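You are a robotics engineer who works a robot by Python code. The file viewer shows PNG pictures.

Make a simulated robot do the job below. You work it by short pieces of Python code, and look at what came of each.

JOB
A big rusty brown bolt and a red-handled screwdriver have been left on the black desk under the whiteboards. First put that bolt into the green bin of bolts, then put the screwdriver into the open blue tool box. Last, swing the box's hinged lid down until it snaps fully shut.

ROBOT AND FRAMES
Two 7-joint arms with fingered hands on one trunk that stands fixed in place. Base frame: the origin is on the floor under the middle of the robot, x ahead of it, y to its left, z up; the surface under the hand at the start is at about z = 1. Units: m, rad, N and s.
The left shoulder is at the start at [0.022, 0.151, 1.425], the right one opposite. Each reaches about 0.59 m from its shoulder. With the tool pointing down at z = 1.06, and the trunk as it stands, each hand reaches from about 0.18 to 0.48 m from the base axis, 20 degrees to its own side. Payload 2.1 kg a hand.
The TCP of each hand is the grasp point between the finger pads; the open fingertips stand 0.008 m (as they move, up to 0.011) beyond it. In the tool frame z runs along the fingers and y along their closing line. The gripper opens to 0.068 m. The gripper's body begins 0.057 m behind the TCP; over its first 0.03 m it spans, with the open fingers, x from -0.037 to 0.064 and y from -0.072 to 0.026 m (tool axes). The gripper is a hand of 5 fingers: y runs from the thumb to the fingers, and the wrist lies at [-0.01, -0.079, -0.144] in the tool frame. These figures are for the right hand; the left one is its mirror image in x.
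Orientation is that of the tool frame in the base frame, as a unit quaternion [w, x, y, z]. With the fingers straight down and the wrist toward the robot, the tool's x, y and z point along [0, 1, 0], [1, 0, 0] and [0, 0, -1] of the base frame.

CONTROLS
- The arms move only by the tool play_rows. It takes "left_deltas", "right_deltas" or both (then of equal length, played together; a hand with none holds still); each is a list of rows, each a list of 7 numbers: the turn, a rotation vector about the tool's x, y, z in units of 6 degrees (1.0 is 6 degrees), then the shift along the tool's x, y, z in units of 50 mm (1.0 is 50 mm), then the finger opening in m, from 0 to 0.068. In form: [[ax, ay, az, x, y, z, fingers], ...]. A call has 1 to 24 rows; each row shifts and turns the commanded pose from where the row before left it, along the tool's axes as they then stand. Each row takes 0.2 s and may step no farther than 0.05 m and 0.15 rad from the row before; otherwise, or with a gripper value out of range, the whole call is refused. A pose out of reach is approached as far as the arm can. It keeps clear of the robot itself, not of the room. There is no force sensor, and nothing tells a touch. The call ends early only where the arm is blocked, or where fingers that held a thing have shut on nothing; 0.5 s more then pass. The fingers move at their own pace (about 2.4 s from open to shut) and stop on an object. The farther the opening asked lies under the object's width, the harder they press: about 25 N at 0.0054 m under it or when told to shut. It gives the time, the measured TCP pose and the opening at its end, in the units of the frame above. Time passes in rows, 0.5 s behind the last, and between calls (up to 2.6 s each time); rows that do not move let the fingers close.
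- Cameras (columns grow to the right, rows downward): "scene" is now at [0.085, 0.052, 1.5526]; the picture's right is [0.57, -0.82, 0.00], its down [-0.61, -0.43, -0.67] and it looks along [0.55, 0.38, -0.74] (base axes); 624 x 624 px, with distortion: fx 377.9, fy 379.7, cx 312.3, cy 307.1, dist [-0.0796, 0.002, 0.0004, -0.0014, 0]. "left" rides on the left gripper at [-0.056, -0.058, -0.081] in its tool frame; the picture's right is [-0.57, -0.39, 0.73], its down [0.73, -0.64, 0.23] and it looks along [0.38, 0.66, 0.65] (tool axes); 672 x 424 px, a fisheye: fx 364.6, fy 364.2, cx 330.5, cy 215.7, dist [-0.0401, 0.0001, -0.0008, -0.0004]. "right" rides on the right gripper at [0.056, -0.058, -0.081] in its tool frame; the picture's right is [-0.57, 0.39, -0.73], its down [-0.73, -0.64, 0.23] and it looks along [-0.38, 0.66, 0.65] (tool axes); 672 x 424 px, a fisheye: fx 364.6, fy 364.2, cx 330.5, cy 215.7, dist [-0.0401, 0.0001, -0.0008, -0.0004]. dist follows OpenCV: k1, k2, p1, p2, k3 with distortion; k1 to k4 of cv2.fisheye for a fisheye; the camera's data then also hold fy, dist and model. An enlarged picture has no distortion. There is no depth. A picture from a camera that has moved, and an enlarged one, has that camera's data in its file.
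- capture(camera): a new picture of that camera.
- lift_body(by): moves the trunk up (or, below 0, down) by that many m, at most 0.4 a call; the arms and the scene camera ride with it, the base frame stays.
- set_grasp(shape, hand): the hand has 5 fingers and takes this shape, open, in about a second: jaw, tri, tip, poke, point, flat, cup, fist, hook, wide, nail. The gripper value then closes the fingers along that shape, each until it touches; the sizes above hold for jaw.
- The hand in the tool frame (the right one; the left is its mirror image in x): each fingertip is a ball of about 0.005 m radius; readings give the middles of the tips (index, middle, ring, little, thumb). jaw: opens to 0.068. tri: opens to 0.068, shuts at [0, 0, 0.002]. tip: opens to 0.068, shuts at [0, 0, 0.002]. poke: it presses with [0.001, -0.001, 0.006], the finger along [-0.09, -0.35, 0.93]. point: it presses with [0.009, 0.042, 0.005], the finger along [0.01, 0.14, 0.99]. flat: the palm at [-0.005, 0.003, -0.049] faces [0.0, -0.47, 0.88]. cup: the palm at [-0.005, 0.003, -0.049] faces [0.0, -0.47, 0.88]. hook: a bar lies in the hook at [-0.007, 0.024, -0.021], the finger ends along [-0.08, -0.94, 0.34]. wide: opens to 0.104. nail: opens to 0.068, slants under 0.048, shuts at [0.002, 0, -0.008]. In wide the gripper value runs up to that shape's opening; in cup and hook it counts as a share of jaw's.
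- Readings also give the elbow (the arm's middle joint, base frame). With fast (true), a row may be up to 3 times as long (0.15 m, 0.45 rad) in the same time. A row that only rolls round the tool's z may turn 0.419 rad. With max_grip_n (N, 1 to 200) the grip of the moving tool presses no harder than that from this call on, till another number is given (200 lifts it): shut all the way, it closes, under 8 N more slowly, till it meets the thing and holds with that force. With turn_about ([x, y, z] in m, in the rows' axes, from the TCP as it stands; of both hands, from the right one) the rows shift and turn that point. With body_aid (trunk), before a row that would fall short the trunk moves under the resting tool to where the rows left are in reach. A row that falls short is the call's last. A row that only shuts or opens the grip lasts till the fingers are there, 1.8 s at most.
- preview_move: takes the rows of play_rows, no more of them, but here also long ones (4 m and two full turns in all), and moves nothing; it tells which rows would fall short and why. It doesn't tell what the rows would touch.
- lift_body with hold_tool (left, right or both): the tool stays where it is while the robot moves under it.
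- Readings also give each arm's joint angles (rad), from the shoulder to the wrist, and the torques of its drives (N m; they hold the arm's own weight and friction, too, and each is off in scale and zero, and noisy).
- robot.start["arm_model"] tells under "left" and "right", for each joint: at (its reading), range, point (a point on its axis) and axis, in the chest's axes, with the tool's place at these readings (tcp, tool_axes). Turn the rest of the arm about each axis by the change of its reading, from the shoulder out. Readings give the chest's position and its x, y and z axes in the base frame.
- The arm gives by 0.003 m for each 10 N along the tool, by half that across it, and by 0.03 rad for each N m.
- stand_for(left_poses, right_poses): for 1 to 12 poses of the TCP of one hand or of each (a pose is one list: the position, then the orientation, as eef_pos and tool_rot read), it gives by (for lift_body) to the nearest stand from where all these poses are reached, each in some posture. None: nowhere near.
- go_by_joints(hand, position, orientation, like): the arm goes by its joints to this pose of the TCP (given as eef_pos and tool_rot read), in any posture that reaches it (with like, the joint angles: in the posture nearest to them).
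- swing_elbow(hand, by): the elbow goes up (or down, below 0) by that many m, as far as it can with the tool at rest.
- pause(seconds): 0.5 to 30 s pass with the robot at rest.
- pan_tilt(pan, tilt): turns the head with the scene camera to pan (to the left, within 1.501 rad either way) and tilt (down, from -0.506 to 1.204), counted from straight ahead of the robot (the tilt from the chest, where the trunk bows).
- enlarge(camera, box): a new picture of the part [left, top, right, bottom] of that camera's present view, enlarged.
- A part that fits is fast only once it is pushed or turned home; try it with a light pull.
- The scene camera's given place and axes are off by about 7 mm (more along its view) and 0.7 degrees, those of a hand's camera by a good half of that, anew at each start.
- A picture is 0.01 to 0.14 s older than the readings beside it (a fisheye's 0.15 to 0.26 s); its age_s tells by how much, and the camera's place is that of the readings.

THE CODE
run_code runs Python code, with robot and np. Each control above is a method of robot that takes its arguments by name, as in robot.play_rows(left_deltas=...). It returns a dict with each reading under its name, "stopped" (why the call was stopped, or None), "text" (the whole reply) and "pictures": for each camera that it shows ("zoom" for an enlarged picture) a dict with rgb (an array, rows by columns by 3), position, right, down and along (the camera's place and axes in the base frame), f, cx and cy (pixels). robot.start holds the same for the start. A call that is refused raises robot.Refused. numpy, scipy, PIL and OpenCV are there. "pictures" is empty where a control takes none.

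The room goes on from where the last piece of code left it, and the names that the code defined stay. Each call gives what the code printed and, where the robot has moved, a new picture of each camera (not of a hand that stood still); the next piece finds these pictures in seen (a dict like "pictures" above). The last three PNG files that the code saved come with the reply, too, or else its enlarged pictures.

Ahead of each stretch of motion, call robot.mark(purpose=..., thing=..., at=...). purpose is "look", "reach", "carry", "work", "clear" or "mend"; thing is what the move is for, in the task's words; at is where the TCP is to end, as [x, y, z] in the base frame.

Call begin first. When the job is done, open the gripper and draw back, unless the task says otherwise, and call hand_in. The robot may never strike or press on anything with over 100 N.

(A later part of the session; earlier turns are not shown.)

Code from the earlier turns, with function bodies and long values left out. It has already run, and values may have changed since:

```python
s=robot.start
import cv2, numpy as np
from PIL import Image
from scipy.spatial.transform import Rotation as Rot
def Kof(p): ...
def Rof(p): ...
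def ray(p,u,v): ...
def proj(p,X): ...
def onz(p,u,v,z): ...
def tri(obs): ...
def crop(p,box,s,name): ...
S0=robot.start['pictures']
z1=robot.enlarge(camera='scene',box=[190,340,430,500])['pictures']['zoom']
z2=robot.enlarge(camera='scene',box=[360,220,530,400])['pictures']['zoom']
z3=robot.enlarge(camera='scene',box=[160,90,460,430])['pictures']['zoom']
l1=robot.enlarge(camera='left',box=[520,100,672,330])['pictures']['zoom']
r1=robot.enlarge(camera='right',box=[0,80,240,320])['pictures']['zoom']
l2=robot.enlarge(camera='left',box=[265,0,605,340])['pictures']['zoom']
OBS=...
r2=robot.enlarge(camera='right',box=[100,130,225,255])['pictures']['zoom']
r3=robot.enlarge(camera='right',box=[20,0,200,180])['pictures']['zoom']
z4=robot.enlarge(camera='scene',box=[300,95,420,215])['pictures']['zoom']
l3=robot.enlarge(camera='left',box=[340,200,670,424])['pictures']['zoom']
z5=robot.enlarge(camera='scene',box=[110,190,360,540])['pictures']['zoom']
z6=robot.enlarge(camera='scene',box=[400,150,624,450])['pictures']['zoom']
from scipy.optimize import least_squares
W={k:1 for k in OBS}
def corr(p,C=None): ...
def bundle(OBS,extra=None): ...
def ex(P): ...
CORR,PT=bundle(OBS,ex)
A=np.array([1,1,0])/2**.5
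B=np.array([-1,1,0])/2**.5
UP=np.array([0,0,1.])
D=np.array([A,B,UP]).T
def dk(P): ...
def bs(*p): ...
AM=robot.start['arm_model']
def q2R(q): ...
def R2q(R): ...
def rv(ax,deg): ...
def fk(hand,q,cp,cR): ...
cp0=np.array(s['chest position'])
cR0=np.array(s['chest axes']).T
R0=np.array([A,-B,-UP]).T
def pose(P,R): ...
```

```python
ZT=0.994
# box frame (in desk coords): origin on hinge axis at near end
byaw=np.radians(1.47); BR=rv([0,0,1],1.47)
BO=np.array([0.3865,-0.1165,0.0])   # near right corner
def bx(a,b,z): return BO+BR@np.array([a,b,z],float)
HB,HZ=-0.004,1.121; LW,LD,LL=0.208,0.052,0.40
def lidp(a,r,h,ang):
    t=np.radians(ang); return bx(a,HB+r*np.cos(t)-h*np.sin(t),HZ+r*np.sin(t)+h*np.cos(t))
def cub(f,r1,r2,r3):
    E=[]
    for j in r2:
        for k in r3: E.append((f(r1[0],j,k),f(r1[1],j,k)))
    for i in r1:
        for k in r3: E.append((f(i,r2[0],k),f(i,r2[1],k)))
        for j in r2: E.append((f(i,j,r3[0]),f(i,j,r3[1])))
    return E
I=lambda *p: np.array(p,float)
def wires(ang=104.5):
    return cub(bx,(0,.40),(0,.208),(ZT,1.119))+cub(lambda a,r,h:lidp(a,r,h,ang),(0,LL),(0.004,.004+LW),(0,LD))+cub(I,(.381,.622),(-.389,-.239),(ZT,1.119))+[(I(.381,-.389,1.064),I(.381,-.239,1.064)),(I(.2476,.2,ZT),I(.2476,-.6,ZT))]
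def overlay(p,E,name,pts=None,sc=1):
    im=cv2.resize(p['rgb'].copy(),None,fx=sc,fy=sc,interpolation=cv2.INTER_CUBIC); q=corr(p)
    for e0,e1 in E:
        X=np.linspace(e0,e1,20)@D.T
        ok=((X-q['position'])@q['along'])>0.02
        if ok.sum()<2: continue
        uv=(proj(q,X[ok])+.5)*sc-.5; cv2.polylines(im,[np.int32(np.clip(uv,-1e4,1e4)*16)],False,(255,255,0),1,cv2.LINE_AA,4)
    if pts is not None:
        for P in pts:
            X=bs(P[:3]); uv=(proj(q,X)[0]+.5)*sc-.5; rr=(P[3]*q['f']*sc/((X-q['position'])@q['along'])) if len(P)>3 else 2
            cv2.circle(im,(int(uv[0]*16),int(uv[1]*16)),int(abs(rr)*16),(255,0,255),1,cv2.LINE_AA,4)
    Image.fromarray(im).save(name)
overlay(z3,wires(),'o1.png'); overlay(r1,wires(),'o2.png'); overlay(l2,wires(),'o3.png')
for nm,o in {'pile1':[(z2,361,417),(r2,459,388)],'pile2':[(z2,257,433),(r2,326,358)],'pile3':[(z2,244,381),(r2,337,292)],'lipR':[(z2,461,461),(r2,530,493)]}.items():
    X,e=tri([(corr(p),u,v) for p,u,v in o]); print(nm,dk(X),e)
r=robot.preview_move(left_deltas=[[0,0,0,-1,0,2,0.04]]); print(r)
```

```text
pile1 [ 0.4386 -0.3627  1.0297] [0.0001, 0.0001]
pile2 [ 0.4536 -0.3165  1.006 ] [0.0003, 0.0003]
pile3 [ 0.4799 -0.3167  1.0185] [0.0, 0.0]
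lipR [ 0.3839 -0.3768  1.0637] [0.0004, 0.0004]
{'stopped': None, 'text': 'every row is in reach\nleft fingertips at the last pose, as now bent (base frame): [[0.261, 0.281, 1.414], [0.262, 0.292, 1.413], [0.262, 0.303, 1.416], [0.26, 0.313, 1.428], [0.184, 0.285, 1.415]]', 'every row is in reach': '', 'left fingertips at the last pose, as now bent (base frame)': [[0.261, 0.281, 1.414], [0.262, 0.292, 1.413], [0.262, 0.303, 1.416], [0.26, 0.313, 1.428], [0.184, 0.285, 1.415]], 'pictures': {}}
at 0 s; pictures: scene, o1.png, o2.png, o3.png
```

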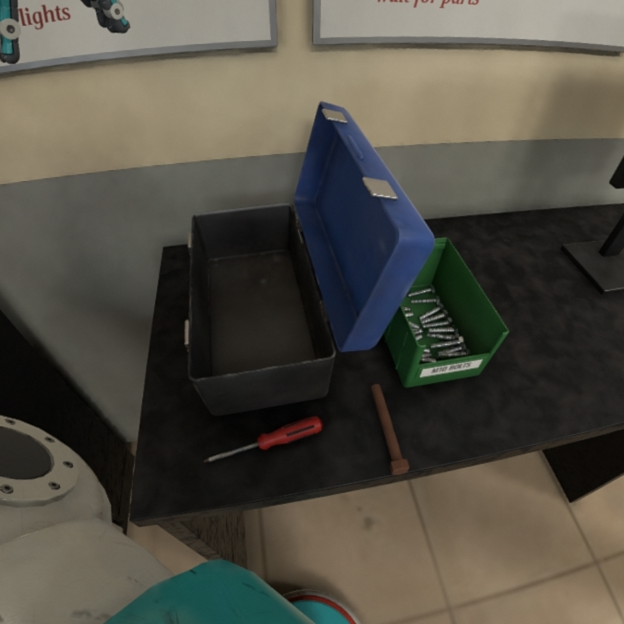

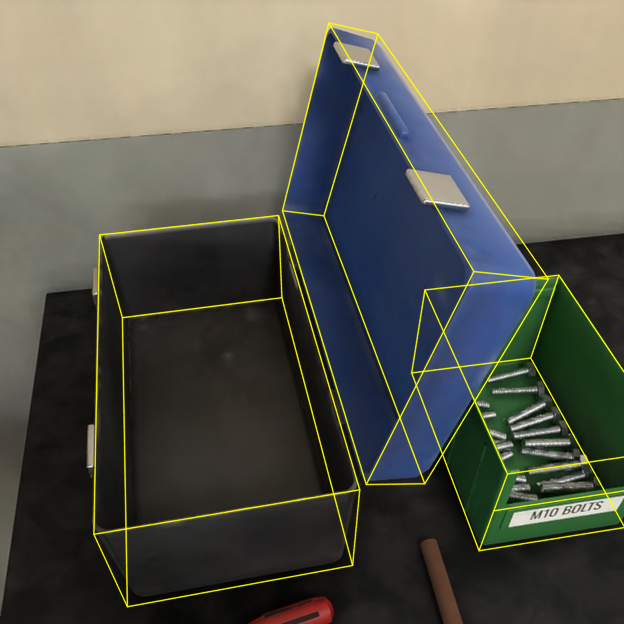

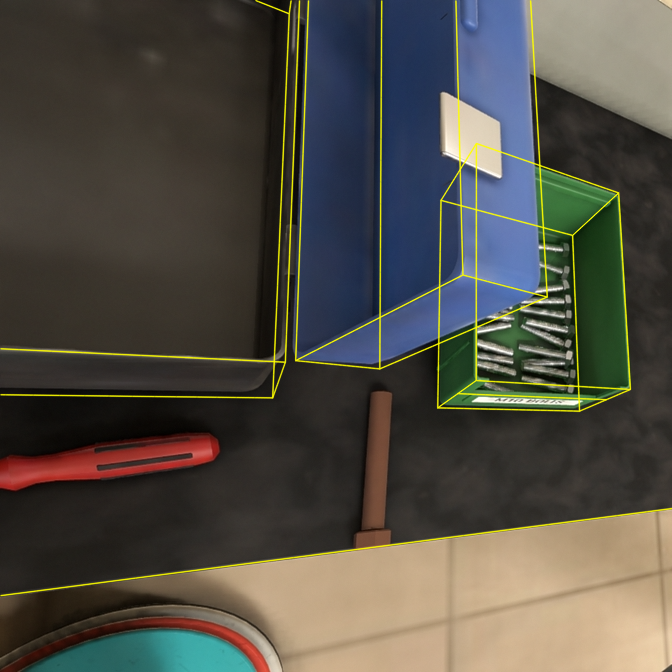

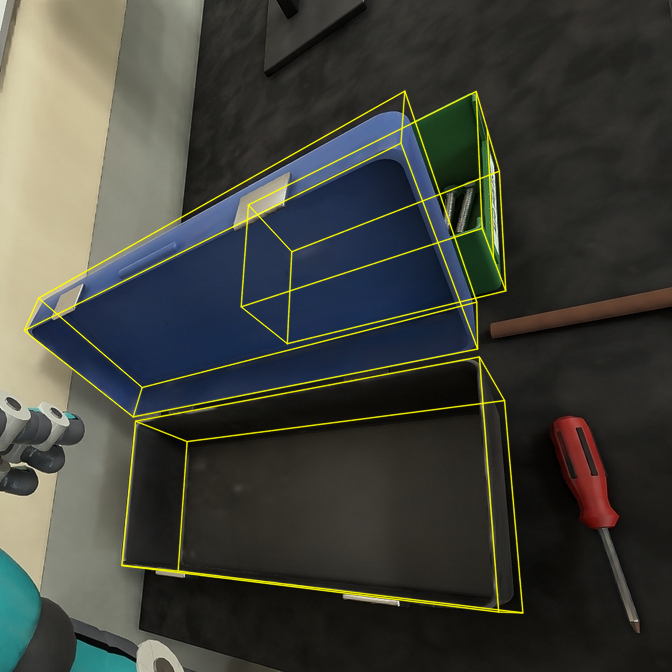

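```python
from scipy.optimize import minimize
def sdbox(P,lo,hi):
    c=(np.array(lo)+hi)/2;h=(np.array(hi)-lo)/2;q=np.abs(P-c)-h
    return np.linalg.norm(np.maximum(q,0),axis=-1)+np.minimum(q.max(-1),0)
def env(P,ang=104.5):
    o={}
    o['desk']=sdbox(P,(.2476,-1.2,ZT-.04),(.846,.2013,ZT))
    Q=(P-BO)@BR
    o['box']=np.min([sdbox(Q,(0,0,ZT),(.003,.208,1.12)),sdbox(Q,(0,0,ZT),(.4,.004,1.12)),sdbox(Q,(0,.204,ZT),(.4,.208,1.12)),sdbox(Q,(.397,0,ZT),(.4,.208,1.12))],0)
    t=np.radians(ang);y=Q[:,1]-HB;z=Q[:,2]-HZ
    L=np.c_[Q[:,0],y*np.cos(t)+z*np.sin(t),-y*np.sin(t)+z*np.cos(t)]
    o['lid']=sdbox(L,(0,.004,0),(LL,.004+LW,LD))
    o['bin']=np.min([sdbox(P,(.381,-.243,ZT),(.622,-.239,1.12)),sdbox(P,(.381,-.389,ZT),(.622,-.385,1.12)),sdbox(P,(.381,-.389,ZT),(.386,-.239,1.065)),sdbox(P,(.381,-.254,ZT),(.386,-.239,1.12)),sdbox(P,(.381,-.389,ZT),(.386,-.375,1.12)),sdbox(P,(.612,-.389,ZT),(.622,-.239,1.12))],0)
    o['pile']=sdbox(P,(.381,-.389,ZT),(.622,-.239,1.022))
    return o
def cap(p,q,r0,r1,n): return np.c_[np.linspace(p,q,n),np.linspace(r0,r1,n)]
def handS(w,hand='left'):
    y=w/2+.005
    S=[cap((.01,-.079,-.144),(.01,-.046,-.1),.04,.03,4),cap((.01,-.04,-.092),(.01,-.015,-.072),.028,.022,3),cap((-.052,-.06,-.086),(-.01,-.05,-.1),.016,.014,4),
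       cap((0,-y,.001),(0,-.034-w*.05,-.04),.006,.008,5),cap((0,-.035,-.045),(0,-.033,-.075),.011,.012,3)]
    for x,x2,z in((-.004,-.007,.003),(.007,.006,.003),(.018,.018,0),(.028,.030,-.008)):
        S+=[cap((x,y,z),(x2,.018+w*.32,-.025),.0055,.007,4),cap((x2,.018+w*.32,-.025),(x2,.012,-.055),.007,.01,4)]
    S=np.vstack(S)
    if hand=='right': S[:,0]*=-1
    return S
def shoulder(hand,by): return dk([0.024,0.154 if hand=='left' else -0.148,1.425+by])
def wristT(hand): return np.array([.01 if hand=='left' else -.01,-.079,-.144])
def elbow(Sh,Wr,sw):
    d=Wr-Sh;L=min(np.linalg.norm(d),.4229);u=d/np.linalg.norm(d);x=(L*L+.22**2-.203**2)/(2*L);h=np.sqrt(max(.22**2-x*x,0))
    dn=-UP+u*u[2];dn/=np.linalg.norm(dn);sd=np.cross(u,dn)   # sd: to the left
    return Sh+u*x+h*(dn*np.cos(np.radians(sw))+sd*np.sin(np.radians(sw)))
def body(P,R,w,hand,by,sw=40):
    S=handS(w,hand);S=np.c_[S[:,:3]@R.T+P,S[:,3]];Wr=P+R@wristT(hand);Sh=shoulder(hand,by);E=elbow(Sh,Wr,sw)
    return np.vstack([S,cap(Wr,E,.038,.042,8),cap(E,Sh,.045,.05,6)]),np.linalg.norm(Wr-Sh)
def clear(S,ang=104.5): return {k:round(float((v-S[:,3]).min()),4) for k,v in env(S[:,:3],ang).items()}
BOLT=np.vstack([cap((-.05,0,0),(.071,0,0),.008,.008,12),[[-.058,0,0,.014]]])
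Rd0=np.array([[1,0,0],[0,-1,0],[0,0,-1.]]).T
def search(hand,Rg,off,by,sw,mar=.008,reach=.412):
    best=None;rng=np.random.default_rng(0)
    def parts(x):
        Rb=Rot.from_euler('ZYX',x[3:]).as_matrix();C=x[:3]*.1+[.47,-.31,1.06];P=C+Rb@[off,0,0];R=Rb@Rg
        S,L=body(P,R,.035,hand,by,sw);Bs=np.c_[BOLT[:,:3]@Rb.T+C,BOLT[:,3]];return C,P,R,S,L,Bs
    def con(x):
        C,P,R,S,L,Bs=parts(x);e=env(S[:,:3]);c=[np.min(list(e.values()),0)-S[:,3]-mar,[reach-L],Bs[:,0]-Bs[:,3]-.388,Bs[:,1]-Bs[:,3]+.381,-.247-Bs[:,1]-Bs[:,3],Bs[:,2]-Bs[:,3]-1.024,.7-abs(x[4:5])]
        return np.concatenate(c)*10
    for i in range(4):
        r=minimize(lambda x:x[2]+.05*x[4]**2,np.r_[0,0,.5,rng.normal(0,.3,3)],constraints={'type':'ineq','fun':con},method='SLSQP',options={'maxiter':50})
        if con(r.x).min()>-.01 and(best is None or r.fun<best.fun): best=r
    if best is None: return None
    C,P,R,S,L,Bs=parts(best.x);return C,np.degrees(best.x[3:]).round(0),P+R@wristT(hand),round(L,3)
import time;t0=time.time()
for tilt in(0,15,30,45):
    for off in(0,-.025):
        print('left',tilt,off,search('left',rv([0,1,0],-tilt)@Rd0,off,-.2,30),round(time.time()-t0))
```

```text
left 0 0 (array([ 0.4357, -0.3227,  1.0561]), array([ 52., -18., -21.]), array([ 0.3217, -0.2646,  1.1597]), np.float64(0.412)) 1
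left 0 -0.025 (array([ 0.4354, -0.3166,  1.0581]), array([ 63.,  13., -13.]), array([ 0.3434, -0.2551,  1.1805]), np.float64(0.412)) 1
left 15 0 (array([ 0.4396, -0.3097,  1.0569]), array([ 48., -13., -19.]), array([ 0.3147, -0.2676,  1.1554]), np.float64(0.412)) 2
left 15 -0.025 (array([ 0.438 , -0.3067,  1.0527]), array([ 50.,  17., -10.]), array([ 0.3516, -0.2508,  1.1887]), np.float64(0.412)) 2
left 30 0 (array([ 0.4461, -0.2976,  1.0624]), array([38., 14., -7.]), array([ 0.3631, -0.2435,  1.1938]), np.float64(0.412)) 2
left 30 -0.025 (array([ 0.445 , -0.2996,  1.049 ]), array([ 40.,  14., -10.]), array([ 0.3347, -0.2604,  1.18  ]), np.float64(0.412)) 3
left 45 0 (array([ 0.4455, -0.2911,  1.062 ]), array([34., 25., -3.]), array([ 0.3629, -0.2438,  1.1963]), np.float64(0.412)) 3
left 45 -0.025 (array([ 0.4531, -0.3001,  1.0452]), array([26., 11., -6.]), array([ 0.3247, -0.2641,  1.1663]), np.float64(0.412)) 3
at 0 s; pictures: none, as the robot has not moved
```

```python
from scipy.interpolate import CubicSpline, PchipInterpolator
print('locker',dk(onz(corr(l3),207,237,0)),dk(onz(corr(l3),660,420,0)))
for q4 in(.035,.1,.2,.3,.4,.5,.7):
    q=list(AM['left']['at']);q[3]=q4;_,_,pts,_=fk('left',q,cp0,cR0);print(q4,np.linalg.norm(pts[5]-pts[1]).round(4),end='; ')
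ST=dict(robot.start); CMD={}
def meas(h='left'): return dk(ST[h+'_eef_pos']),D.T@q2R(ST[h+'_tool_rot'])
def sync(h='left',w=None):
    P,R=meas(h); CMD[h]=(P,R,w if w is not None else CMD[h][2])
def upd(r,h='left'):
    ST.update({k:v for k,v in r.items() if k not in('pictures','text')});P,R=meas(h)
    print('stopped',r['stopped'],'t',ST['t'],'P',P,'ypr',Rot.from_matrix(R@Rd0.T).as_euler('ZYX',degrees=True).round(1),'w',ST[h+'_gripper_width'],'elbow',dk(ST[h+'_elbow']),'\n q',ST[h+'_joint angles'],'tau',ST[h+'_joint torques'],'chest',ST['chest position'])
def ori(yaw=0,pitch=0,roll=0): return Rot.from_euler('ZYX',[yaw,pitch,roll],degrees=True).as_matrix()@Rd0
def path(wps,h='left',v=.035,wv=.12,n=None,start=None,ease=.5):
    W=[start or CMD[h]]+list(wps);R0=W[0][1]
    Y=np.array([np.r_[p,Rot.from_matrix(R@R0.T).as_rotvec(),w] for p,R,w in W])
    d=[max(np.linalg.norm(b[:3]-a[:3])/v,np.linalg.norm(b[3:6]-a[3:6])/wv,1e-3) for a,b in zip(Y,Y[1:])]
    s_=np.r_[0,np.cumsum(d)];f=PchipInterpolator(s_,Y)
    n=n or max(2,int(np.ceil(s_[-1]*1.2)))
    while True:
        t=(np.arange(n)+.5)/n;sp=np.minimum(1,np.minimum(t,1-t)/.25*(1-ease*.5)+ease*.5);u=np.cumsum(sp)/sp.sum()
        Z=f(u*s_[-1]);out=[(z[:3],Rot.from_rotvec(z[3:6]).as_matrix()@R0,float(np.clip(z[6],0,.104))) for z in Z]
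        rr=np.array(rows(out,W[0]))
        if np.linalg.norm(rr[:,:3],axis=1).max()*np.radians(6)<.148 and np.linalg.norm(rr[:,3:6],axis=1).max()<.98: return out
        n+=1
def rows(ps,st):
    P,R,_=st;o=[]
    for p,r,w in ps:
        o.append([float(x) for x in np.r_[np.degrees(Rot.from_matrix(R.T@r).as_rotvec())/6,R.T@(p-P)/.05,w]]);P,R=p,r
    return o
def check(ps,h='left',sw=40,ang=104.5,by=None):
    by=ST['chest position'][2]-1.4245 if by is None else by
    for p,r,w in ps:
        S,L=body(p,r,w,h,by,sw);print(p,'L',round(L,3),clear(S,ang))
def prev(ps,h='left'): print(robot.preview_move(**{h+'_deltas':rows(ps,CMD[h])})['text'])
def go(ps,h='left',**kw):
    r=robot.play_rows(**{h+'_deltas':rows(ps,CMD[h])},**kw);CMD[h]=ps[-1];upd(r,h);print(' err',meas(h)[0]-CMD[h][0]);return r
def mark(pu,th,P): robot.mark(purpose=pu,thing=th,at=[round(float(x),4) for x in bs(P)])
mark('reach','big rusty brown bolt',I(.311,-.189,1.006))
r=robot.lift_body(by=-0.2);upd(r);print(r['text']);sync('left',.068);sync('right',.068)
```

```text
locker [0.7849 0.6092 0.    ] [-0.0672  0.6053  0.    ]
0.035 0.4209; 0.1 0.4221; 0.2 0.4231; 0.3 0.423; 0.4 0.4218; 0.5 0.4196; 0.7 0.4121; stopped None t 3.0 P [0.3967 0.0791 1.3159] ypr [45.1  0.1  0.1] w 0.0678 elbow [0.2531 0.2437 1.3096] 
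 q [0.581, 1.934, 0.304, 1.63, 1.946, -1.726, 0.164] tau [1.66, 3.96, 1.51, -0.02, -0.08, 0.17, 0.01] chest [0.0125, 0.003, 1.2255]
t: 3.0
left_eef_pos: [0.2246, 0.3364, 1.3159]
left_tool_rot: [0.0, 0.707, 0.708, -0.001]
left_gripper_width: 0.0678
left_shape: jaw
left_fingertips: [[-0.0045, 0.0386, 0.0022], [0.0068, 0.0398, 0.0033], [0.018, 0.039, 0.0001], [0.0273, 0.0373, -0.0124], [0.0004, -0.0389, 0.0014]]
left_joint angles: [0.581, 1.934, 0.304, 1.63, 1.946, -1.726, 0.164]
left_joint torques: [1.66, 3.96, 1.51, -0.02, -0.08, 0.17, 0.01]
left_elbow: [0.0066, 0.3513, 1.3096]
right_eef_pos: [0.2952, 0.0551, 1.3622]
right_tool_rot: [0.0, 0.707, 0.707, -0.001]
right_gripper_width: 0.0679
right_shape: jaw
right_fingertips: [[0.0039, 0.0384, 0.0017], [-0.0066, 0.0392, 0.0028], [-0.0177, 0.0392, -0.0002], [-0.0276, 0.037, -0.0117], [0.0006, -0.0395, 0.0005]]
right_joint angles: [2.459, -0.033, -1.304, 1.063, -1.517, 1.894, -2.011]
right_joint torques: [3.92, 2.22, 1.06, -0.59, -0.23, -0.15, 0.06]
right_elbow: [0.1675, -0.1188, 1.3914]
trunk travel left (down, up): [-0.464, 0.44]
chest position: [0.0125, 0.003, 1.2255]
chest axes: [[0.999, -0.0001, -0.0446], [0.0, 1.0, -0.0022], [0.0446, 0.0022, 0.999]]
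head pan, tilt: [0.611, 0.836]
at 3 s; pictures: scene, right, left
```

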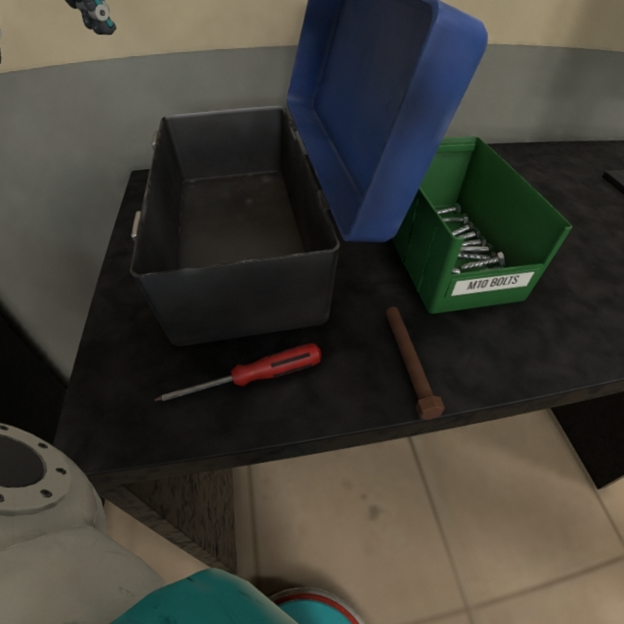

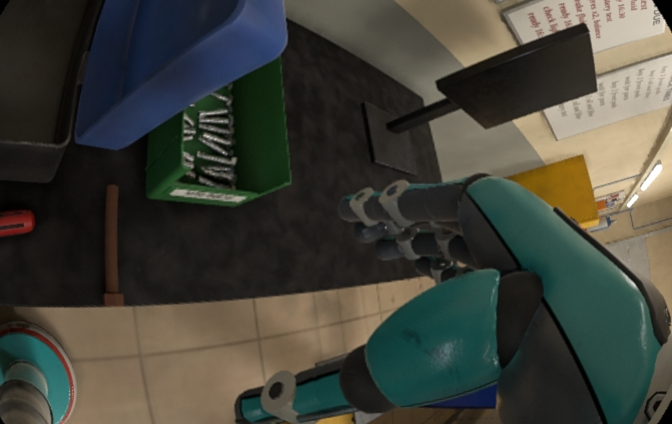

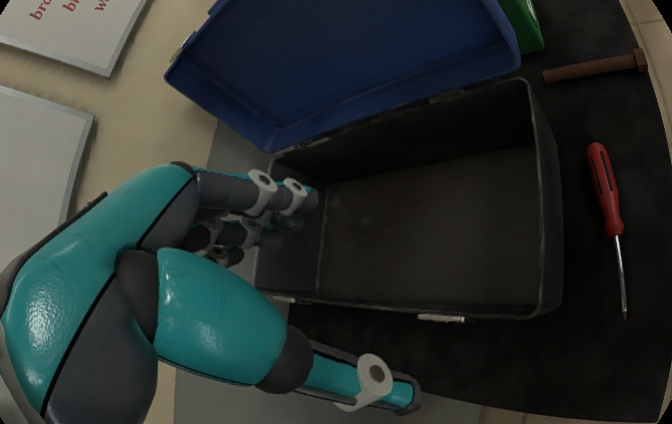

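```python
def zoom(cam,box):
    p=robot.enlarge(camera=cam,box=box)['pictures']['zoom'];p['cam']=cam;return p
def keep():
    o={k:dict(v) for k,v in seen.items()}
    for k in o:o[k]['cam']=k
    return o
S1=keep()
z7=zoom('scene',[300,210,540,450]); r4=zoom('right',[70,140,250,320]); l4=zoom('left',[500,20,672,330])
def shoulder(hand,by):
    m=AM[hand];return dk(np.array(ST['chest position'])+np.array(ST['chest axes']).T@np.array(m['point'][1])+[.003,.0035,0])+UP*(by-(ST['chest position'][2]-1.4245))
P,T,pts,axs=fk('left',ST['left_joint angles'],np.array(ST['chest position']),np.array(ST['chest axes']).T);print(P,ST['left_eef_pos'],pts[3],ST['left_elbow'],shoulder('left',-.2))
```

```text
[0.2202 0.3332 1.3185] [0.2246, 0.3364, 1.3159] [0.0064 0.352  1.3101] [0.0066, 0.3513, 1.3096] [0.1316 0.0862 1.224 ]
at 3 s; pictures: 027_zoom.png, 028_zoom.png, 029_zoom.png
```

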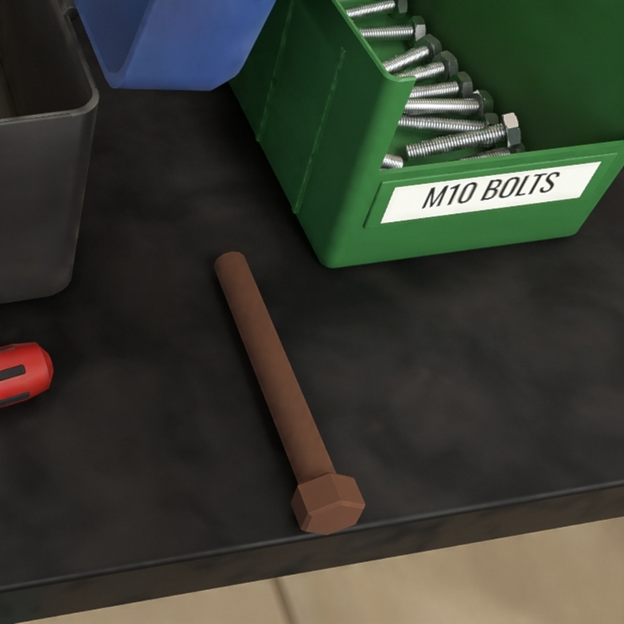

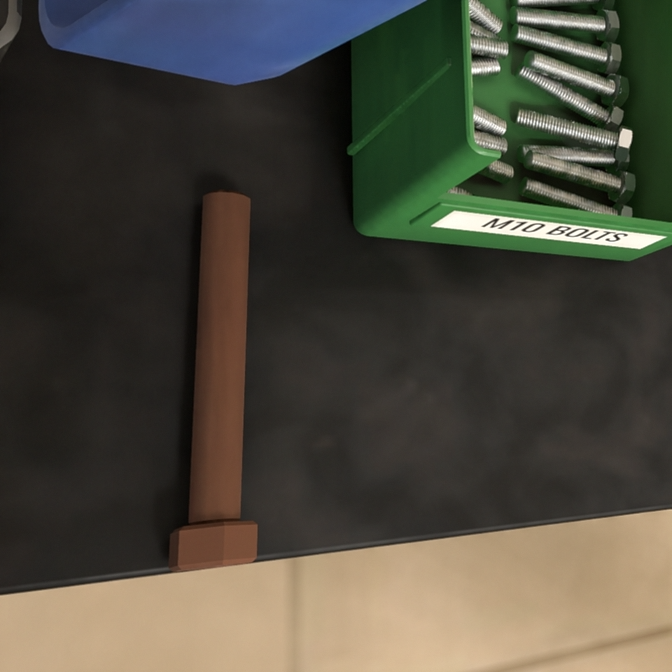

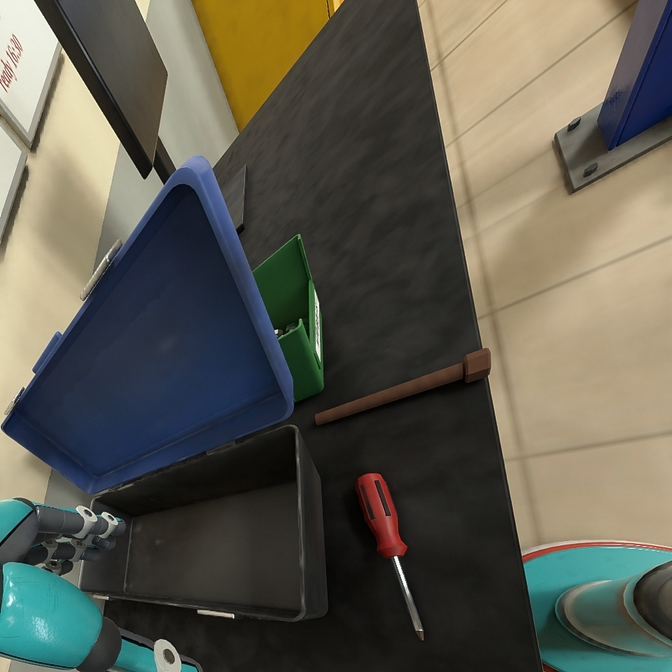

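```python
z8=zoom('scene',[145,280,335,470]); l5=zoom('left',[535,30,655,110]); l6=zoom('left',[570,135,650,325])
```

```text
at 3 s; pictures: 030_zoom.png, 031_zoom.png, 032_zoom.png
```

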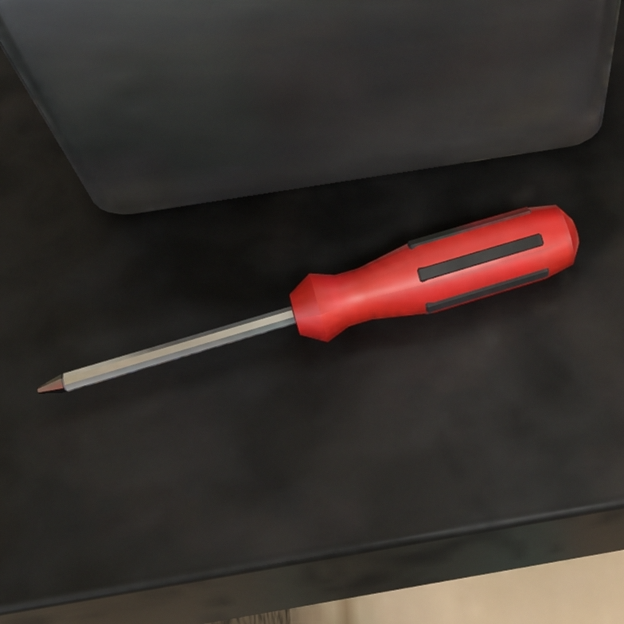

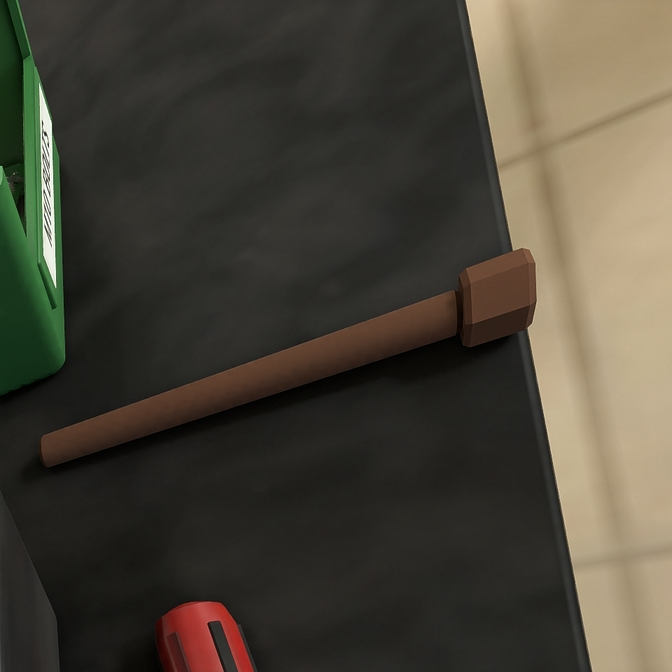

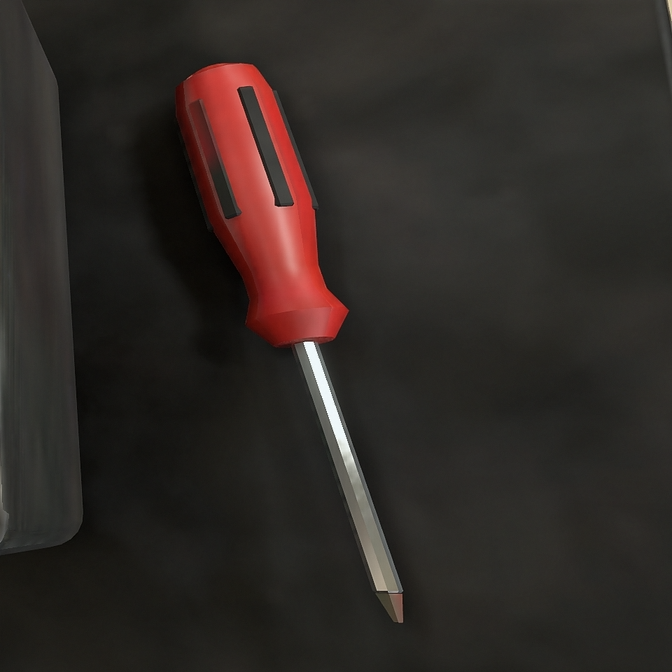

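```python
OBS['bolt tip']+=[(z7,229,261),(r4,227,197),(l5,46,451)]
OBS['bolt head']+=[(z7,328,504),(r4,214,545),(l5,497,298)]
OBS['sd tip']+=[(z8,37,391),(l6,400,623)]
OBS['sd neck']+=[(z8,293,315),(l6,303,338)]
OBS['label TL']+=[(z7,395,187),(r4,454,210)]
OBS['label TR']+=[(z7,601,162),(r4,667,236)]
OBS['label BR']+=[(z7,580,197),(r4,637,249)]
OBS['label BL']+=[(z7,381,223),(r4,431,226)]
OBS['strip0']=[(z8,419,274),(l6,285,205),(z1,252,345),(l1,317,370)]
OBS['strip1']=[(z8,542,239),(l6,246,87),(z1,322,322),(l1,296,308)]
OBS['bin FRt']+=[(l4,299,235),(S1['scene'],571,227),(S1['right'],290,183)]
CORR,PT=bundle(OBS,ex); print(CORR)
for k in ['bolt tip','bolt head','sd tip','sd neck','sd end','strip0','strip1','label TL','label TR','bin FRt','bin FLb','desk NL']: print(k,dk(PT[k]))
q=corr(r4);print('shank',dk(onz(q,197,350,1.007)),dk(onz(q,246,350,1.007)),'head',dk(onz(q,170,548,1.008)),dk(onz(q,257,541,1.008)),dk(onz(q,214,522,1.02)),dk(onz(q,214,568,1.02)))
ps=path([(I(.335,-.02,1.24),ori(28),.058),(I(.308,-.15,1.13),ori(6),.046),(I(.309,-.189,1.06),ori(-1),.04)])
check(ps,sw=60);prev(ps)
```

```text
bolt tip [0.4089 0.1432 1.0136] [np.float64(0.9), np.float64(0.7), np.float64(1.3), np.float64(1.3), np.float64(2.6), np.float64(1.0)]
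bolt head [0.3112 0.0498 1.0171] [np.float64(0.4), np.float64(1.1), np.float64(1.1), np.float64(1.0), np.float64(2.2), np.float64(1.1)]
sd tip [0.155  0.2859 1.0154] [np.float64(0.7), np.float64(1.1), np.float64(0.1), np.float64(0.3)]
sd end [0.3029 0.1804 1.0148] [np.float64(0.4), np.float64(0.8), np.float64(1.1)]
sd neck [0.2225 0.2379 1.016 ] [np.float64(1.3), np.float64(1.9), np.float64(1.1), np.float64(3.8)]
latchA [0.4627 0.236  1.334 ] [np.float64(1.5), np.float64(2.2), np.float64(0.8)]
latchB [0.487  0.2137 1.3266] [np.float64(0.5), np.float64(1.1), np.float64(1.7)]
latchC [0.4608 0.1864 1.3251] [np.float64(0.9), np.float64(0.7), np.float64(0.7)]
latchD [0.4364 0.2083 1.3333] [np.float64(1.3), np.float64(0.5), np.float64(0.9)]
latch2A [0.6179 0.3991 1.3338] [np.float64(0.7), np.float64(0.1), np.float64(0.6)]
latch2C [0.6159 0.3496 1.3249] [np.float64(0.4), np.float64(0.8), np.float64(0.6)]
bin FLb [0.4431 0.1013 1.0014] [np.float64(1.9), np.float64(1.6), np.float64(2.0)]
bin FRt [0.5395 0.001  1.1268] [np.float64(1.2), np.float64(2.8), np.float64(0.4), np.float64(2.7), np.float64(2.2), np.float64(1.5)]
bin BRt [0.711  0.1639 1.1196] [np.float64(0.6), np.float64(0.5)]
bin FLt [0.4383 0.1023 1.125 ] [np.float64(1.2), np.float64(1.3), np.float64(0.2)]
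box NR [0.3549 0.1958 1.12  ] [np.float64(0.9), np.float64(2.1), np.float64(2.2)]
box NL [0.21   0.3318 1.1261] [np.float64(0.7), np.float64(0.6)]
box FL [0.4769 0.6138 1.1247] [np.float64(1.0), np.float64(0.8)]
box FR [0.6249 0.4771 1.1223] [np.float64(1.0), np.float64(0.8)]
lid near rim top [0.398  0.1545 1.3224] [np.float64(2.8), np.float64(2.6), np.float64(2.0)]
lid near rim bot [0.3587 0.1893 1.1367] [np.float64(2.4), np.float64(2.7), np.float64(1.9)]
lid far rim top [0.6712 0.4389 1.3216] [np.float64(2.6), np.float64(1.4), np.float64(0.8)]
floor FL [0.4736 0.5947 1.0167] [np.float64(0.6), np.float64(0.5)]
floor FR [0.6158 0.4842 1.001 ] [np.float64(1.5), np.float64(1.3), np.float64(0.5)]
latch2B [0.6419 0.3768 1.3265] [np.float64(0.4), np.float64(0.7), np.float64(0.5)]
latch2D [0.5917 0.3719 1.3328] [np.float64(1.4), np.float64(1.1), np.float64(1.3)]
desk NL [0.0364 0.3167 1.0008] [np.float64(1.0), np.float64(0.9)]
desk FL [0.4535 0.7332 1.0019] [np.float64(1.3), np.float64(0.8)]
spot [0.4976 0.4614 1.0066] [np.float64(1.4), np.float64(0.7), np.float64(1.2)]
label TL [0.4499 0.0875 1.0627] [np.float64(0.3), np.float64(1.4), np.float64(0.5), np.float64(0.9)]
label TR [0.5239 0.0133 1.0625] [np.float64(0.4), np.float64(0.5), np.float64(0.5), np.float64(0.7)]
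label BR [0.5228 0.0136 1.0394] [np.float64(0.6), np.float64(0.5), np.float64(1.0), np.float64(2.2)]
label BL [0.4497 0.0872 1.0389] [np.float64(0.4), np.float64(0.6), np.float64(0.3), np.float64(0.8)]
mon BL [ 1.0149 -0.0526  1.0015] [np.float64(1.4), np.float64(3.0), np.float64(1.8)]
mon FL [ 0.9003 -0.1654  1.0015] [np.float64(0.9), np.float64(2.7), np.float64(1.7)]
strip0 [0.2537 0.2088 1.027 ] [np.float64(0.2), np.float64(0.4), np.float64(0.3), np.float64(0.6)]
strip1 [0.2886 0.1835 1.0271] [np.float64(0.2), np.float64(1.0), np.float64(0.1), np.float64(1.9)]
{'scene': array([-0.0019,  0.003 , -0.0015,  0.004 , -0.0084, -0.0112]), 'left': array([ 0.0044, -0.002 ,  0.0001,  0.0013,  0.003 ,  0.0007]), 'right': array([ 0.0018, -0.0036,  0.0023,  0.0005, -0.0002,  0.0009])}
bolt tip [ 0.3904 -0.1879  1.0136]
bolt head [ 0.2552 -0.1848  1.0171]
sd tip [0.3117 0.0926 1.0154]
sd neck [0.3255 0.0109 1.016 ]
sd end [ 0.3417 -0.0866  1.0148]
strip0 [ 0.3271 -0.0317  1.027 ]
strip1 [ 0.3339 -0.0743  1.0271]
label TL [ 0.3799 -0.2562  1.0627]
label TR [ 0.3799 -0.3611  1.0625]
bin FRt [ 0.3822 -0.3808  1.1268]
bin FLb [ 0.385  -0.2417  1.0014]
desk NL [0.2497 0.1982 1.0008]
shank [ 0.33   -0.1795  1.007 ] [ 0.3302 -0.1957  1.007 ] head [ 0.2564 -0.1724  1.008 ] [ 0.2553 -0.1997  1.008 ] [ 0.2636 -0.1831  1.02  ] [ 0.2472 -0.1833  1.02  ]
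[0.3898 0.0706 1.3097] L 0.315 {'desk': 0.2085, 'box': 0.1832, 'lid': 0.1955, 'bin': 0.3301, 'pile': 0.393}
[0.379  0.0569 1.2996] L 0.301 {'desk': 0.2085, 'box': 0.1717, 'lid': 0.1797, 'bin': 0.3127, 'pile': 0.3759}
[0.3652 0.0379 1.2853] L 0.282 {'desk': 0.2084, 'box': 0.1567, 'lid': 0.1577, 'bin': 0.2886, 'pile': 0.3522}
[0.3499 0.0134 1.2664] L 0.26 {'desk': 0.2051, 'box': 0.1382, 'lid': 0.1306, 'bin': 0.258, 'pile': 0.3219}
[ 0.3381 -0.0113  1.2469] L 0.243 {'desk': 0.1991, 'box': 0.1206, 'lid': 0.1059, 'bin': 0.228, 'pile': 0.2919}
[ 0.3298 -0.037   1.2269] L 0.232 {'desk': 0.1919, 'box': 0.1041, 'lid': 0.083, 'bin': 0.1981, 'pile': 0.2617}
[ 0.3222 -0.0644  1.2066] L 0.225 {'desk': 0.1826, 'box': 0.0881, 'lid': 0.058, 'bin': 0.1681, 'pile': 0.2314}
[ 0.3156 -0.0921  1.1856] L 0.225 {'desk': 0.1667, 'box': 0.0616, 'lid': 0.035, 'bin': 0.1381, 'pile': 0.2006}
[ 0.3108 -0.1186  1.1634] L 0.229 {'desk': 0.1502, 'box': 0.0379, 'lid': 0.0334, 'bin': 0.1088, 'pile': 0.1707}
[ 0.3082 -0.1422  1.1395] L 0.238 {'desk': 0.1345, 'box': 0.0209, 'lid': 0.0378, 'bin': 0.082, 'pile': 0.141}
[ 0.308  -0.1618  1.113 ] L 0.249 {'desk': 0.1105, 'box': 0.0105, 'lid': 0.0391, 'bin': 0.0579, 'pile': 0.1117}
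[ 0.3082 -0.1752  1.0896] L 0.259 {'desk': 0.0871, 'box': 0.0065, 'lid': 0.04, 'bin': 0.0464, 'pile': 0.0891}
[ 0.3086 -0.1839  1.0715] L 0.268 {'desk': 0.069, 'box': 0.006, 'lid': 0.0358, 'bin': 0.0417, 'pile': 0.073}
[ 0.309 -0.189  1.06 ] L 0.273 {'desk': 0.0575, 'box': 0.0068, 'lid': 0.0322, 'bin': 0.0395, 'pile': 0.063}
every row is in reach
left fingertips at the last pose, as now bent (base frame): [[0.374, 0.054, 1.058], [0.383, 0.061, 1.057], [0.39, 0.068, 1.06], [0.396, 0.077, 1.072], [0.323, 0.112, 1.059]]
at 3 s; pictures: scene
```

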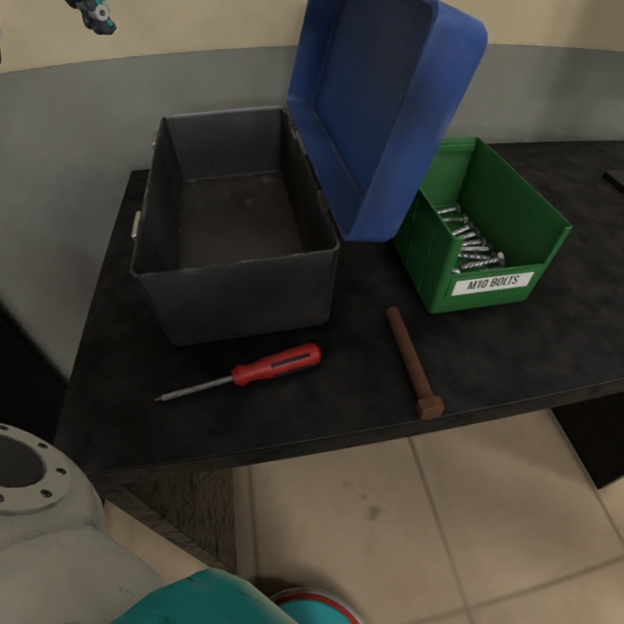

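```python
ZT=1.0; HZ=1.126; BO=np.array([0.3862,-0.1150,0]); LW=.205
def env(P,ang=104.5):
    o={};zr=1.126
    o['desk']=sdbox(P,(.2485,-1.2,ZT-.04),(.846,.2013,ZT))
    Q=(P-BO)@BR
    o['box']=np.min([sdbox(Q,(0,0,ZT),(.004,.206,zr)),sdbox(Q,(0,0,ZT),(.4,.004,zr)),sdbox(Q,(0,.202,ZT),(.4,.206,zr)),sdbox(Q,(.394,0,ZT),(.4,.206,zr))],0)
    t=np.radians(ang);y=Q[:,1]-HB;z=Q[:,2]-HZ
    L=np.c_[Q[:,0],y*np.cos(t)+z*np.sin(t),-y*np.sin(t)+z*np.cos(t)]
    o['lid']=sdbox(L,(0,.004,0),(LL,.004+LW,LD))
    l,r_=-.236,-.384
    o['bin']=np.min([sdbox(P,(.38,l-.004,ZT),(.62,l,zr)),sdbox(P,(.38,r_,ZT),(.62,r_+.004,zr)),sdbox(P,(.38,r_,ZT),(.385,l,1.072)),sdbox(P,(.38,l-.015,ZT),(.385,l,zr)),sdbox(P,(.38,r_,ZT),(.385,r_+.014,zr)),sdbox(P,(.61,r_,ZT),(.62,l,zr))],0)
    o['pile']=sdbox(P,(.38,r_,ZT),(.62,l,1.03))
    return o
def chest(): return np.array(ST['chest position']),np.array(ST['chest axes']).T
def swivel(Sh,Wr,E):
    u=(Wr-Sh)/np.linalg.norm(Wr-Sh);dn=-UP+u*u[2];dn/=np.linalg.norm(dn);return np.degrees(np.arctan2((E-Sh)@np.cross(u,dn),(E-Sh)@dn))
def ikstep(h,q,P,R,dz=0,sw=None,it=30):
    cp,cR=chest();cp=cp+UP*dz;q=np.array(q,float);Pb=bs(P)-[.004,.003,-.001];Rb=D@R
    for i in range(it):
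        p,T,pts,axs=fk(h,q,cp,cR);e=np.r_[Pb-p,Rot.from_matrix(Rb@T.T).as_rotvec()*.2];J=np.vstack([np.cross(axs,p-pts).T,axs.T*.2])
        if sw is not None:
            s0=swivel(pts[1],pts[5],pts[3]);g=np.zeros(7)
            for j in range(4):
                q2=q.copy();q2[j]+=1e-4;pp=fk(h,q2,cp,cR)[2];g[j]=np.radians(swivel(pp[1],pp[5],pp[3])-s0)/1e-4
            J=np.vstack([J,g*.05]);e=np.r_[e,np.radians(sw-s0)*.05]
        dq=J.T@np.linalg.solve(J@J.T+1e-5*np.eye(len(e)),e);q+=dq*min(1,.08/max(abs(dq).max(),1e-9))
    pts=dk(fk(h,q,cp,cR)[2]);return q,swivel(pts[1],pts[5],pts[3]),pts[3],np.linalg.norm(e)
def sim(ps,h='left',q=None,ang=104.5,dz=0,sw=None):
    q=ST[h+'_joint angles'] if q is None else q;by=ST['chest position'][2]-1.4245+dz
    for i,(p,r,w) in enumerate(ps):
        q,s_,E,e=ikstep(h,q,p,r,dz,sw);S,L=body(p,r,w,h,by,s_);c=clear(S,ang if np.isscalar(ang) else ang[i])
        print(p.round(3),'q',q.round(2),'sw',round(s_),'E',E.round(3),'L',round(L,3),' '.join(f'{k}{v*1000:.0f}' for k,v in c.items()),'ERR' if e>.002 else '')
    return q
PG=I(.311,-.186,1.013)
pa=path([(I(.335,-.02,1.24),ori(28),.058),(I(.308,-.15,1.14),ori(6),.046),(PG+[0,0,.055],ori(-1),.04)])
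pb=path([(PG,ori(-1),.04)],start=pa[-1],n=3)
pc=path([(PG+[-.005,-.01,.09],ori(5,0,-3),.016),(I(.335,-.27,1.16),ori(28,-8,-12),.016),(I(.435,-.312,1.15),ori(45,-12,-20),.016),(I(.444,-.314,1.075),ori(45,-15,-20),.016)],start=pb[-1])
sim([CMD['left']]+pa+pb+pc);
```

```text
[0.397 0.079 1.316] q [ 0.58  1.93  0.3   1.63  1.94 -1.73  0.17] sw 63 E [0.254 0.244 1.309] L 0.324 desk204 box184 lid203 bin335 pile396 
[0.39  0.071 1.31 ] q [ 0.61  1.9   0.29  1.7   1.94 -1.72  0.2 ] sw 63 E [0.256 0.245 1.304] L 0.315 desk204 box177 lid193 bin324 pile385 
[0.379 0.058 1.299] q [ 0.63  1.86  0.28  1.8   1.95 -1.7   0.26] sw 63 E [0.26  0.245 1.297] L 0.301 desk204 box166 lid178 bin307 pile368 
[0.366 0.039 1.285] q [ 0.64  1.82  0.28  1.92  1.95 -1.66  0.32] sw 64 E [0.265 0.244 1.289] L 0.282 desk204 box151 lid156 bin284 pile345 
[0.351 0.015 1.267] q [ 0.6   1.8   0.28  2.05  1.96 -1.57  0.38] sw 69 E [0.27  0.242 1.286] L 0.261 desk204 box132 lid129 bin254 pile315 
[ 0.339 -0.01   1.248] q [ 0.49  1.82  0.29  2.15  1.97 -1.43  0.41] sw 77 E [0.272 0.238 1.291] L 0.244 desk204 box115 lid105 bin224 pile286 
[ 0.33  -0.036  1.229] q [ 0.34  1.89  0.33  2.22  1.96 -1.25  0.41] sw 88 E [0.273 0.23  1.304] L 0.233 desk204 box100 lid82 bin194 pile256 
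[ 0.322 -0.064  1.21 ] q [ 0.13  1.99  0.39  2.25  1.96 -1.05  0.4 ] sw 100 E [0.276 0.214 1.324] L 0.227 desk202 box85 lid57 bin164 pile226 
[ 0.316 -0.093  1.191] q [-0.07  2.1   0.46  2.25  1.94 -0.86  0.39] sw 110 E [0.282 0.189 1.342] L 0.227 desk182 box73 lid34 bin134 pile196 
[ 0.311 -0.12   1.17 ] q [-0.26  2.21  0.52  2.22  1.91 -0.7   0.39] sw 118 E [0.29  0.16  1.353] L 0.233 desk162 box68 lid33 bin105 pile167 
[ 0.308 -0.144  1.148] q [-0.42  2.31  0.56  2.18  1.87 -0.57  0.37] sw 124 E [0.298 0.13  1.355] L 0.241 desk140 box71 lid38 bin79 pile139 
[ 0.308 -0.162  1.122] q [-0.57  2.39  0.57  2.12  1.81 -0.46  0.37] sw 128 E [0.307 0.104 1.351] L 0.251 desk114 box76 lid39 bin56 pile111 
[ 0.309 -0.174  1.098] q [-0.68  2.45  0.57  2.07  1.75 -0.37  0.38] sw 130 E [0.312 0.083 1.343] L 0.26 desk90 box68 lid39 bin44 pile88 
[ 0.31  -0.182  1.08 ] q [-0.76  2.49  0.56  2.03  1.7  -0.31  0.38] sw 132 E [0.316 0.068 1.336] L 0.267 desk71 box57 lid34 bin39 pile72 
[ 0.311 -0.186  1.068] q [-0.81  2.52  0.55  2.    1.67 -0.27  0.39] sw 134 E [0.318 0.06  1.33 ] L 0.272 desk60 box51 lid30 bin37 pile61 
[ 0.311 -0.186  1.051] q [-0.84  2.57  0.5   1.99  1.51 -0.19  0.55] sw 138 E [0.318 0.049 1.328] L 0.273 desk43 box44 lid29 bin37 pile51 
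[ 0.311 -0.186  1.029] q [-0.96  2.53  0.56  1.97  1.24 -0.23  0.75] sw 134 E [0.328 0.048 1.306] L 0.276 desk21 box35 lid28 bin37 pile42 
[ 0.311 -0.186  1.013] q [-1.07  2.49  0.62  1.95  1.12 -0.26  0.8 ] sw 130 E [0.334 0.049 1.288] L 0.28 desk4 box30 lid27 bin37 pile38 
[ 0.309 -0.186  1.028] q [-0.99  2.5   0.6   1.98  1.18 -0.26  0.79] sw 131 E [0.33  0.051 1.301] L 0.275 desk20 box36 lid30 bin39 pile44 
[ 0.307 -0.188  1.051] q [-0.88  2.52  0.56  2.02  1.3  -0.25  0.75] sw 133 E [0.323 0.054 1.32 ] L 0.269 desk43 box48 lid35 bin41 pile56 
[ 0.306 -0.191  1.08 ] q [-0.76  2.55  0.54  2.04  1.47 -0.26  0.69] sw 135 E [0.312 0.059 1.34 ] L 0.265 desk72 box62 lid40 bin42 pile75 
[ 0.306 -0.197  1.106] q [-0.68  2.55  0.57  2.04  1.56 -0.31  0.69] sw 135 E [0.305 0.064 1.353] L 0.264 desk99 box80 lid44 bin40 pile93 
[ 0.31  -0.213  1.128] q [-0.63  2.62  0.6   2.01  1.51 -0.35  0.87] sw 137 E [0.294 0.056 1.365] L 0.27 desk120 box101 lid46 bin40 pile107 
[ 0.318 -0.237  1.147] q [-0.62  2.72  0.63  1.92  1.42 -0.43  1.09] sw 141 E [0.281 0.037 1.374] L 0.283 desk138 box122 lid49 bin41 pile122 
[ 0.329 -0.261  1.158] q [-0.65  2.84  0.66  1.81  1.36 -0.52  1.25] sw 144 E [0.27  0.015 1.376] L 0.301 desk149 box141 lid54 bin44 pile129 
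[ 0.346 -0.279  1.16 ] q [-0.7   2.92  0.66  1.69  1.31 -0.58  1.36] sw 146 E [ 0.265 -0.005  1.37 ] L 0.318 desk150 box149 lid52 bin45 pile126 
[ 0.386 -0.296  1.158] q [-0.81  2.98  0.63  1.47  1.32 -0.6   1.35] sw 148 E [ 0.267 -0.026  1.353] L 0.347 desk147 box148 lid34 bin38 pile117 
[ 0.424 -0.309  1.153] q [-0.94  3.03  0.6   1.22  1.36 -0.61  1.27] sw 148 E [ 0.271 -0.044  1.329] L 0.375 desk142 box142 lid19 bin50 pile112 
[ 0.438 -0.313  1.144] q [-1.    3.06  0.58  1.12  1.35 -0.6   1.26] sw 149 E [ 0.272 -0.052  1.316] L 0.384 desk133 box132 lid16 bin48 pile103 
[ 0.442 -0.314  1.118] q [-1.07  3.08  0.54  1.1   1.25 -0.58  1.36] sw 151 E [ 0.273 -0.06   1.302] L 0.386 desk107 box114 lid18 bin32 pile77 
[ 0.444 -0.314  1.092] q [-1.15  3.1   0.52  1.07  1.17 -0.57  1.44] sw 152 E [ 0.274 -0.066  1.286] L 0.389 desk81 box98 lid19 bin16 pile51 
[ 0.444 -0.314  1.075] q [-1.2   3.11  0.5   1.04  1.13 -0.56  1.48] sw 152 E [ 0.274 -0.07   1.275] L 0.391 desk64 box89 lid20 bin1 pile34
at 3 s; pictures: none, as the robot has not moved
```

```python
pa=path([(I(.330,-.02,1.245),ori(28),.058),(I(.304,-.15,1.16),ori(6),.046),(I(.306,-.183,1.115),ori(-1),.04)])
for sw in(0,20,40,50,60,80,120):
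    print(sw,{k:min(clear(body(p,r,w,'left',-.2,sw)[0])[k] for p,r,w in pa) for k in('desk','box','lid')})
mark('reach','big rusty brown bolt',PG)
r=go(pa)
def cursw(h='left'):
    pts=dk(fk(h,ST[h+'_joint angles'],*chest())[2]);return swivel(pts[1],pts[5],pts[3])
print(cursw())
```

```text
0 {'desk': 0.0365, 'box': 0.0233, 'lid': 0.0382}
20 {'desk': 0.0462, 'box': 0.0107, 'lid': 0.0382}
40 {'desk': 0.0743, 'box': 0.0063, 'lid': 0.0382}
50 {'desk': 0.0943, 'box': 0.005, 'lid': 0.0382}
60 {'desk': 0.1065, 'box': 0.0083, 'lid': 0.0382}
80 {'desk': 0.1065, 'box': 0.0489, 'lid': 0.0382}
120 {'desk': 0.1065, 'box': 0.0804, 'lid': 0.0382}
stopped None t 6.7 P [ 0.3047 -0.1812  1.1164] ypr [-1.2 -0.3  0.1] w 0.0416 elbow [0.3156 0.0876 1.3403] 
 q [-0.703, 2.41, 0.691, 2.035, 1.85, -0.49, 0.25] tau [5.22, 1.83, 2.25, -0.82, -0.01, 0.13, 0.04] chest [0.0143, 0.0013, 1.2249]
 err [-0.0013  0.0018  0.0014]
125.11028144335151
at 7 s; pictures: scene, left
```

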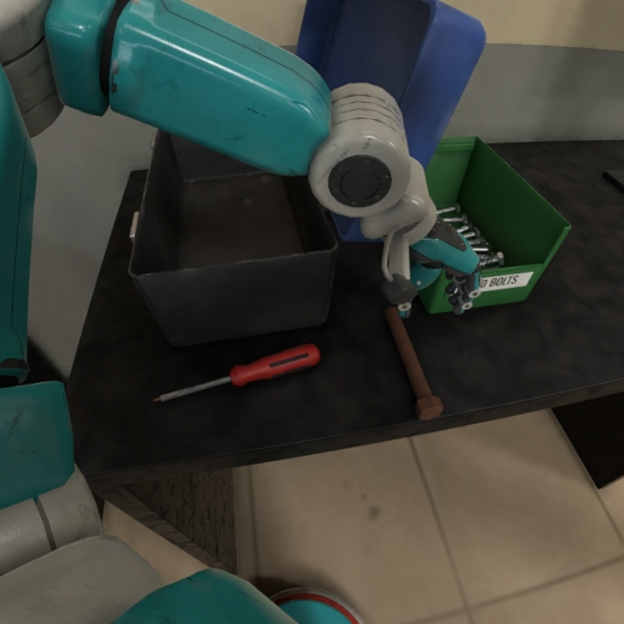

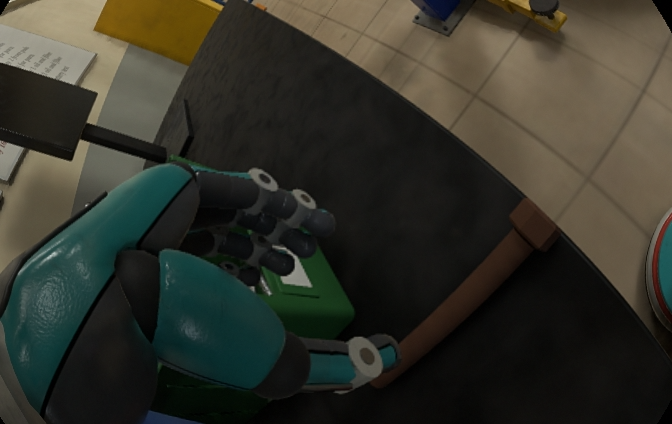

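```python
S2=keep()
z9=zoom('scene',[280,70,540,330]); l7=zoom('left',[280,150,580,424])
P,R=meas();S,L=body(P,R,ST['left_gripper_width'],'left',-.2,cursw())
overlay(S2['scene'],[],'o1.png',S,sc=2)
tips=np.c_[np.array(ST['left_fingertips'])@R.T+P,np.full(5,.005)]
_,_,pts,axs=fk('left',ST['left_joint angles'],*chest());Wr=P+R@wristT('left');a6=dk(axs[5]);print(a6)
overlay(z9,[(Wr-.045*a6,Wr+.045*a6)],'o2.png',tips)
overlay(l7,[(dk(PT['bolt tip']),dk(PT['bolt head']))],'o3.png',tips)
print(ST['left_fingertips'])
```

```text
[-0.9636  0.217  -0.1559]
[[-0.0041, 0.0242, 0.0035], [0.0073, 0.0251, 0.0023], [0.0182, 0.0247, -0.0005], [0.0282, 0.0264, -0.0077], [-0.0001, -0.0256, 0.0022]]
at 7 s; pictures: o1.png, o2.png, o3.png
```

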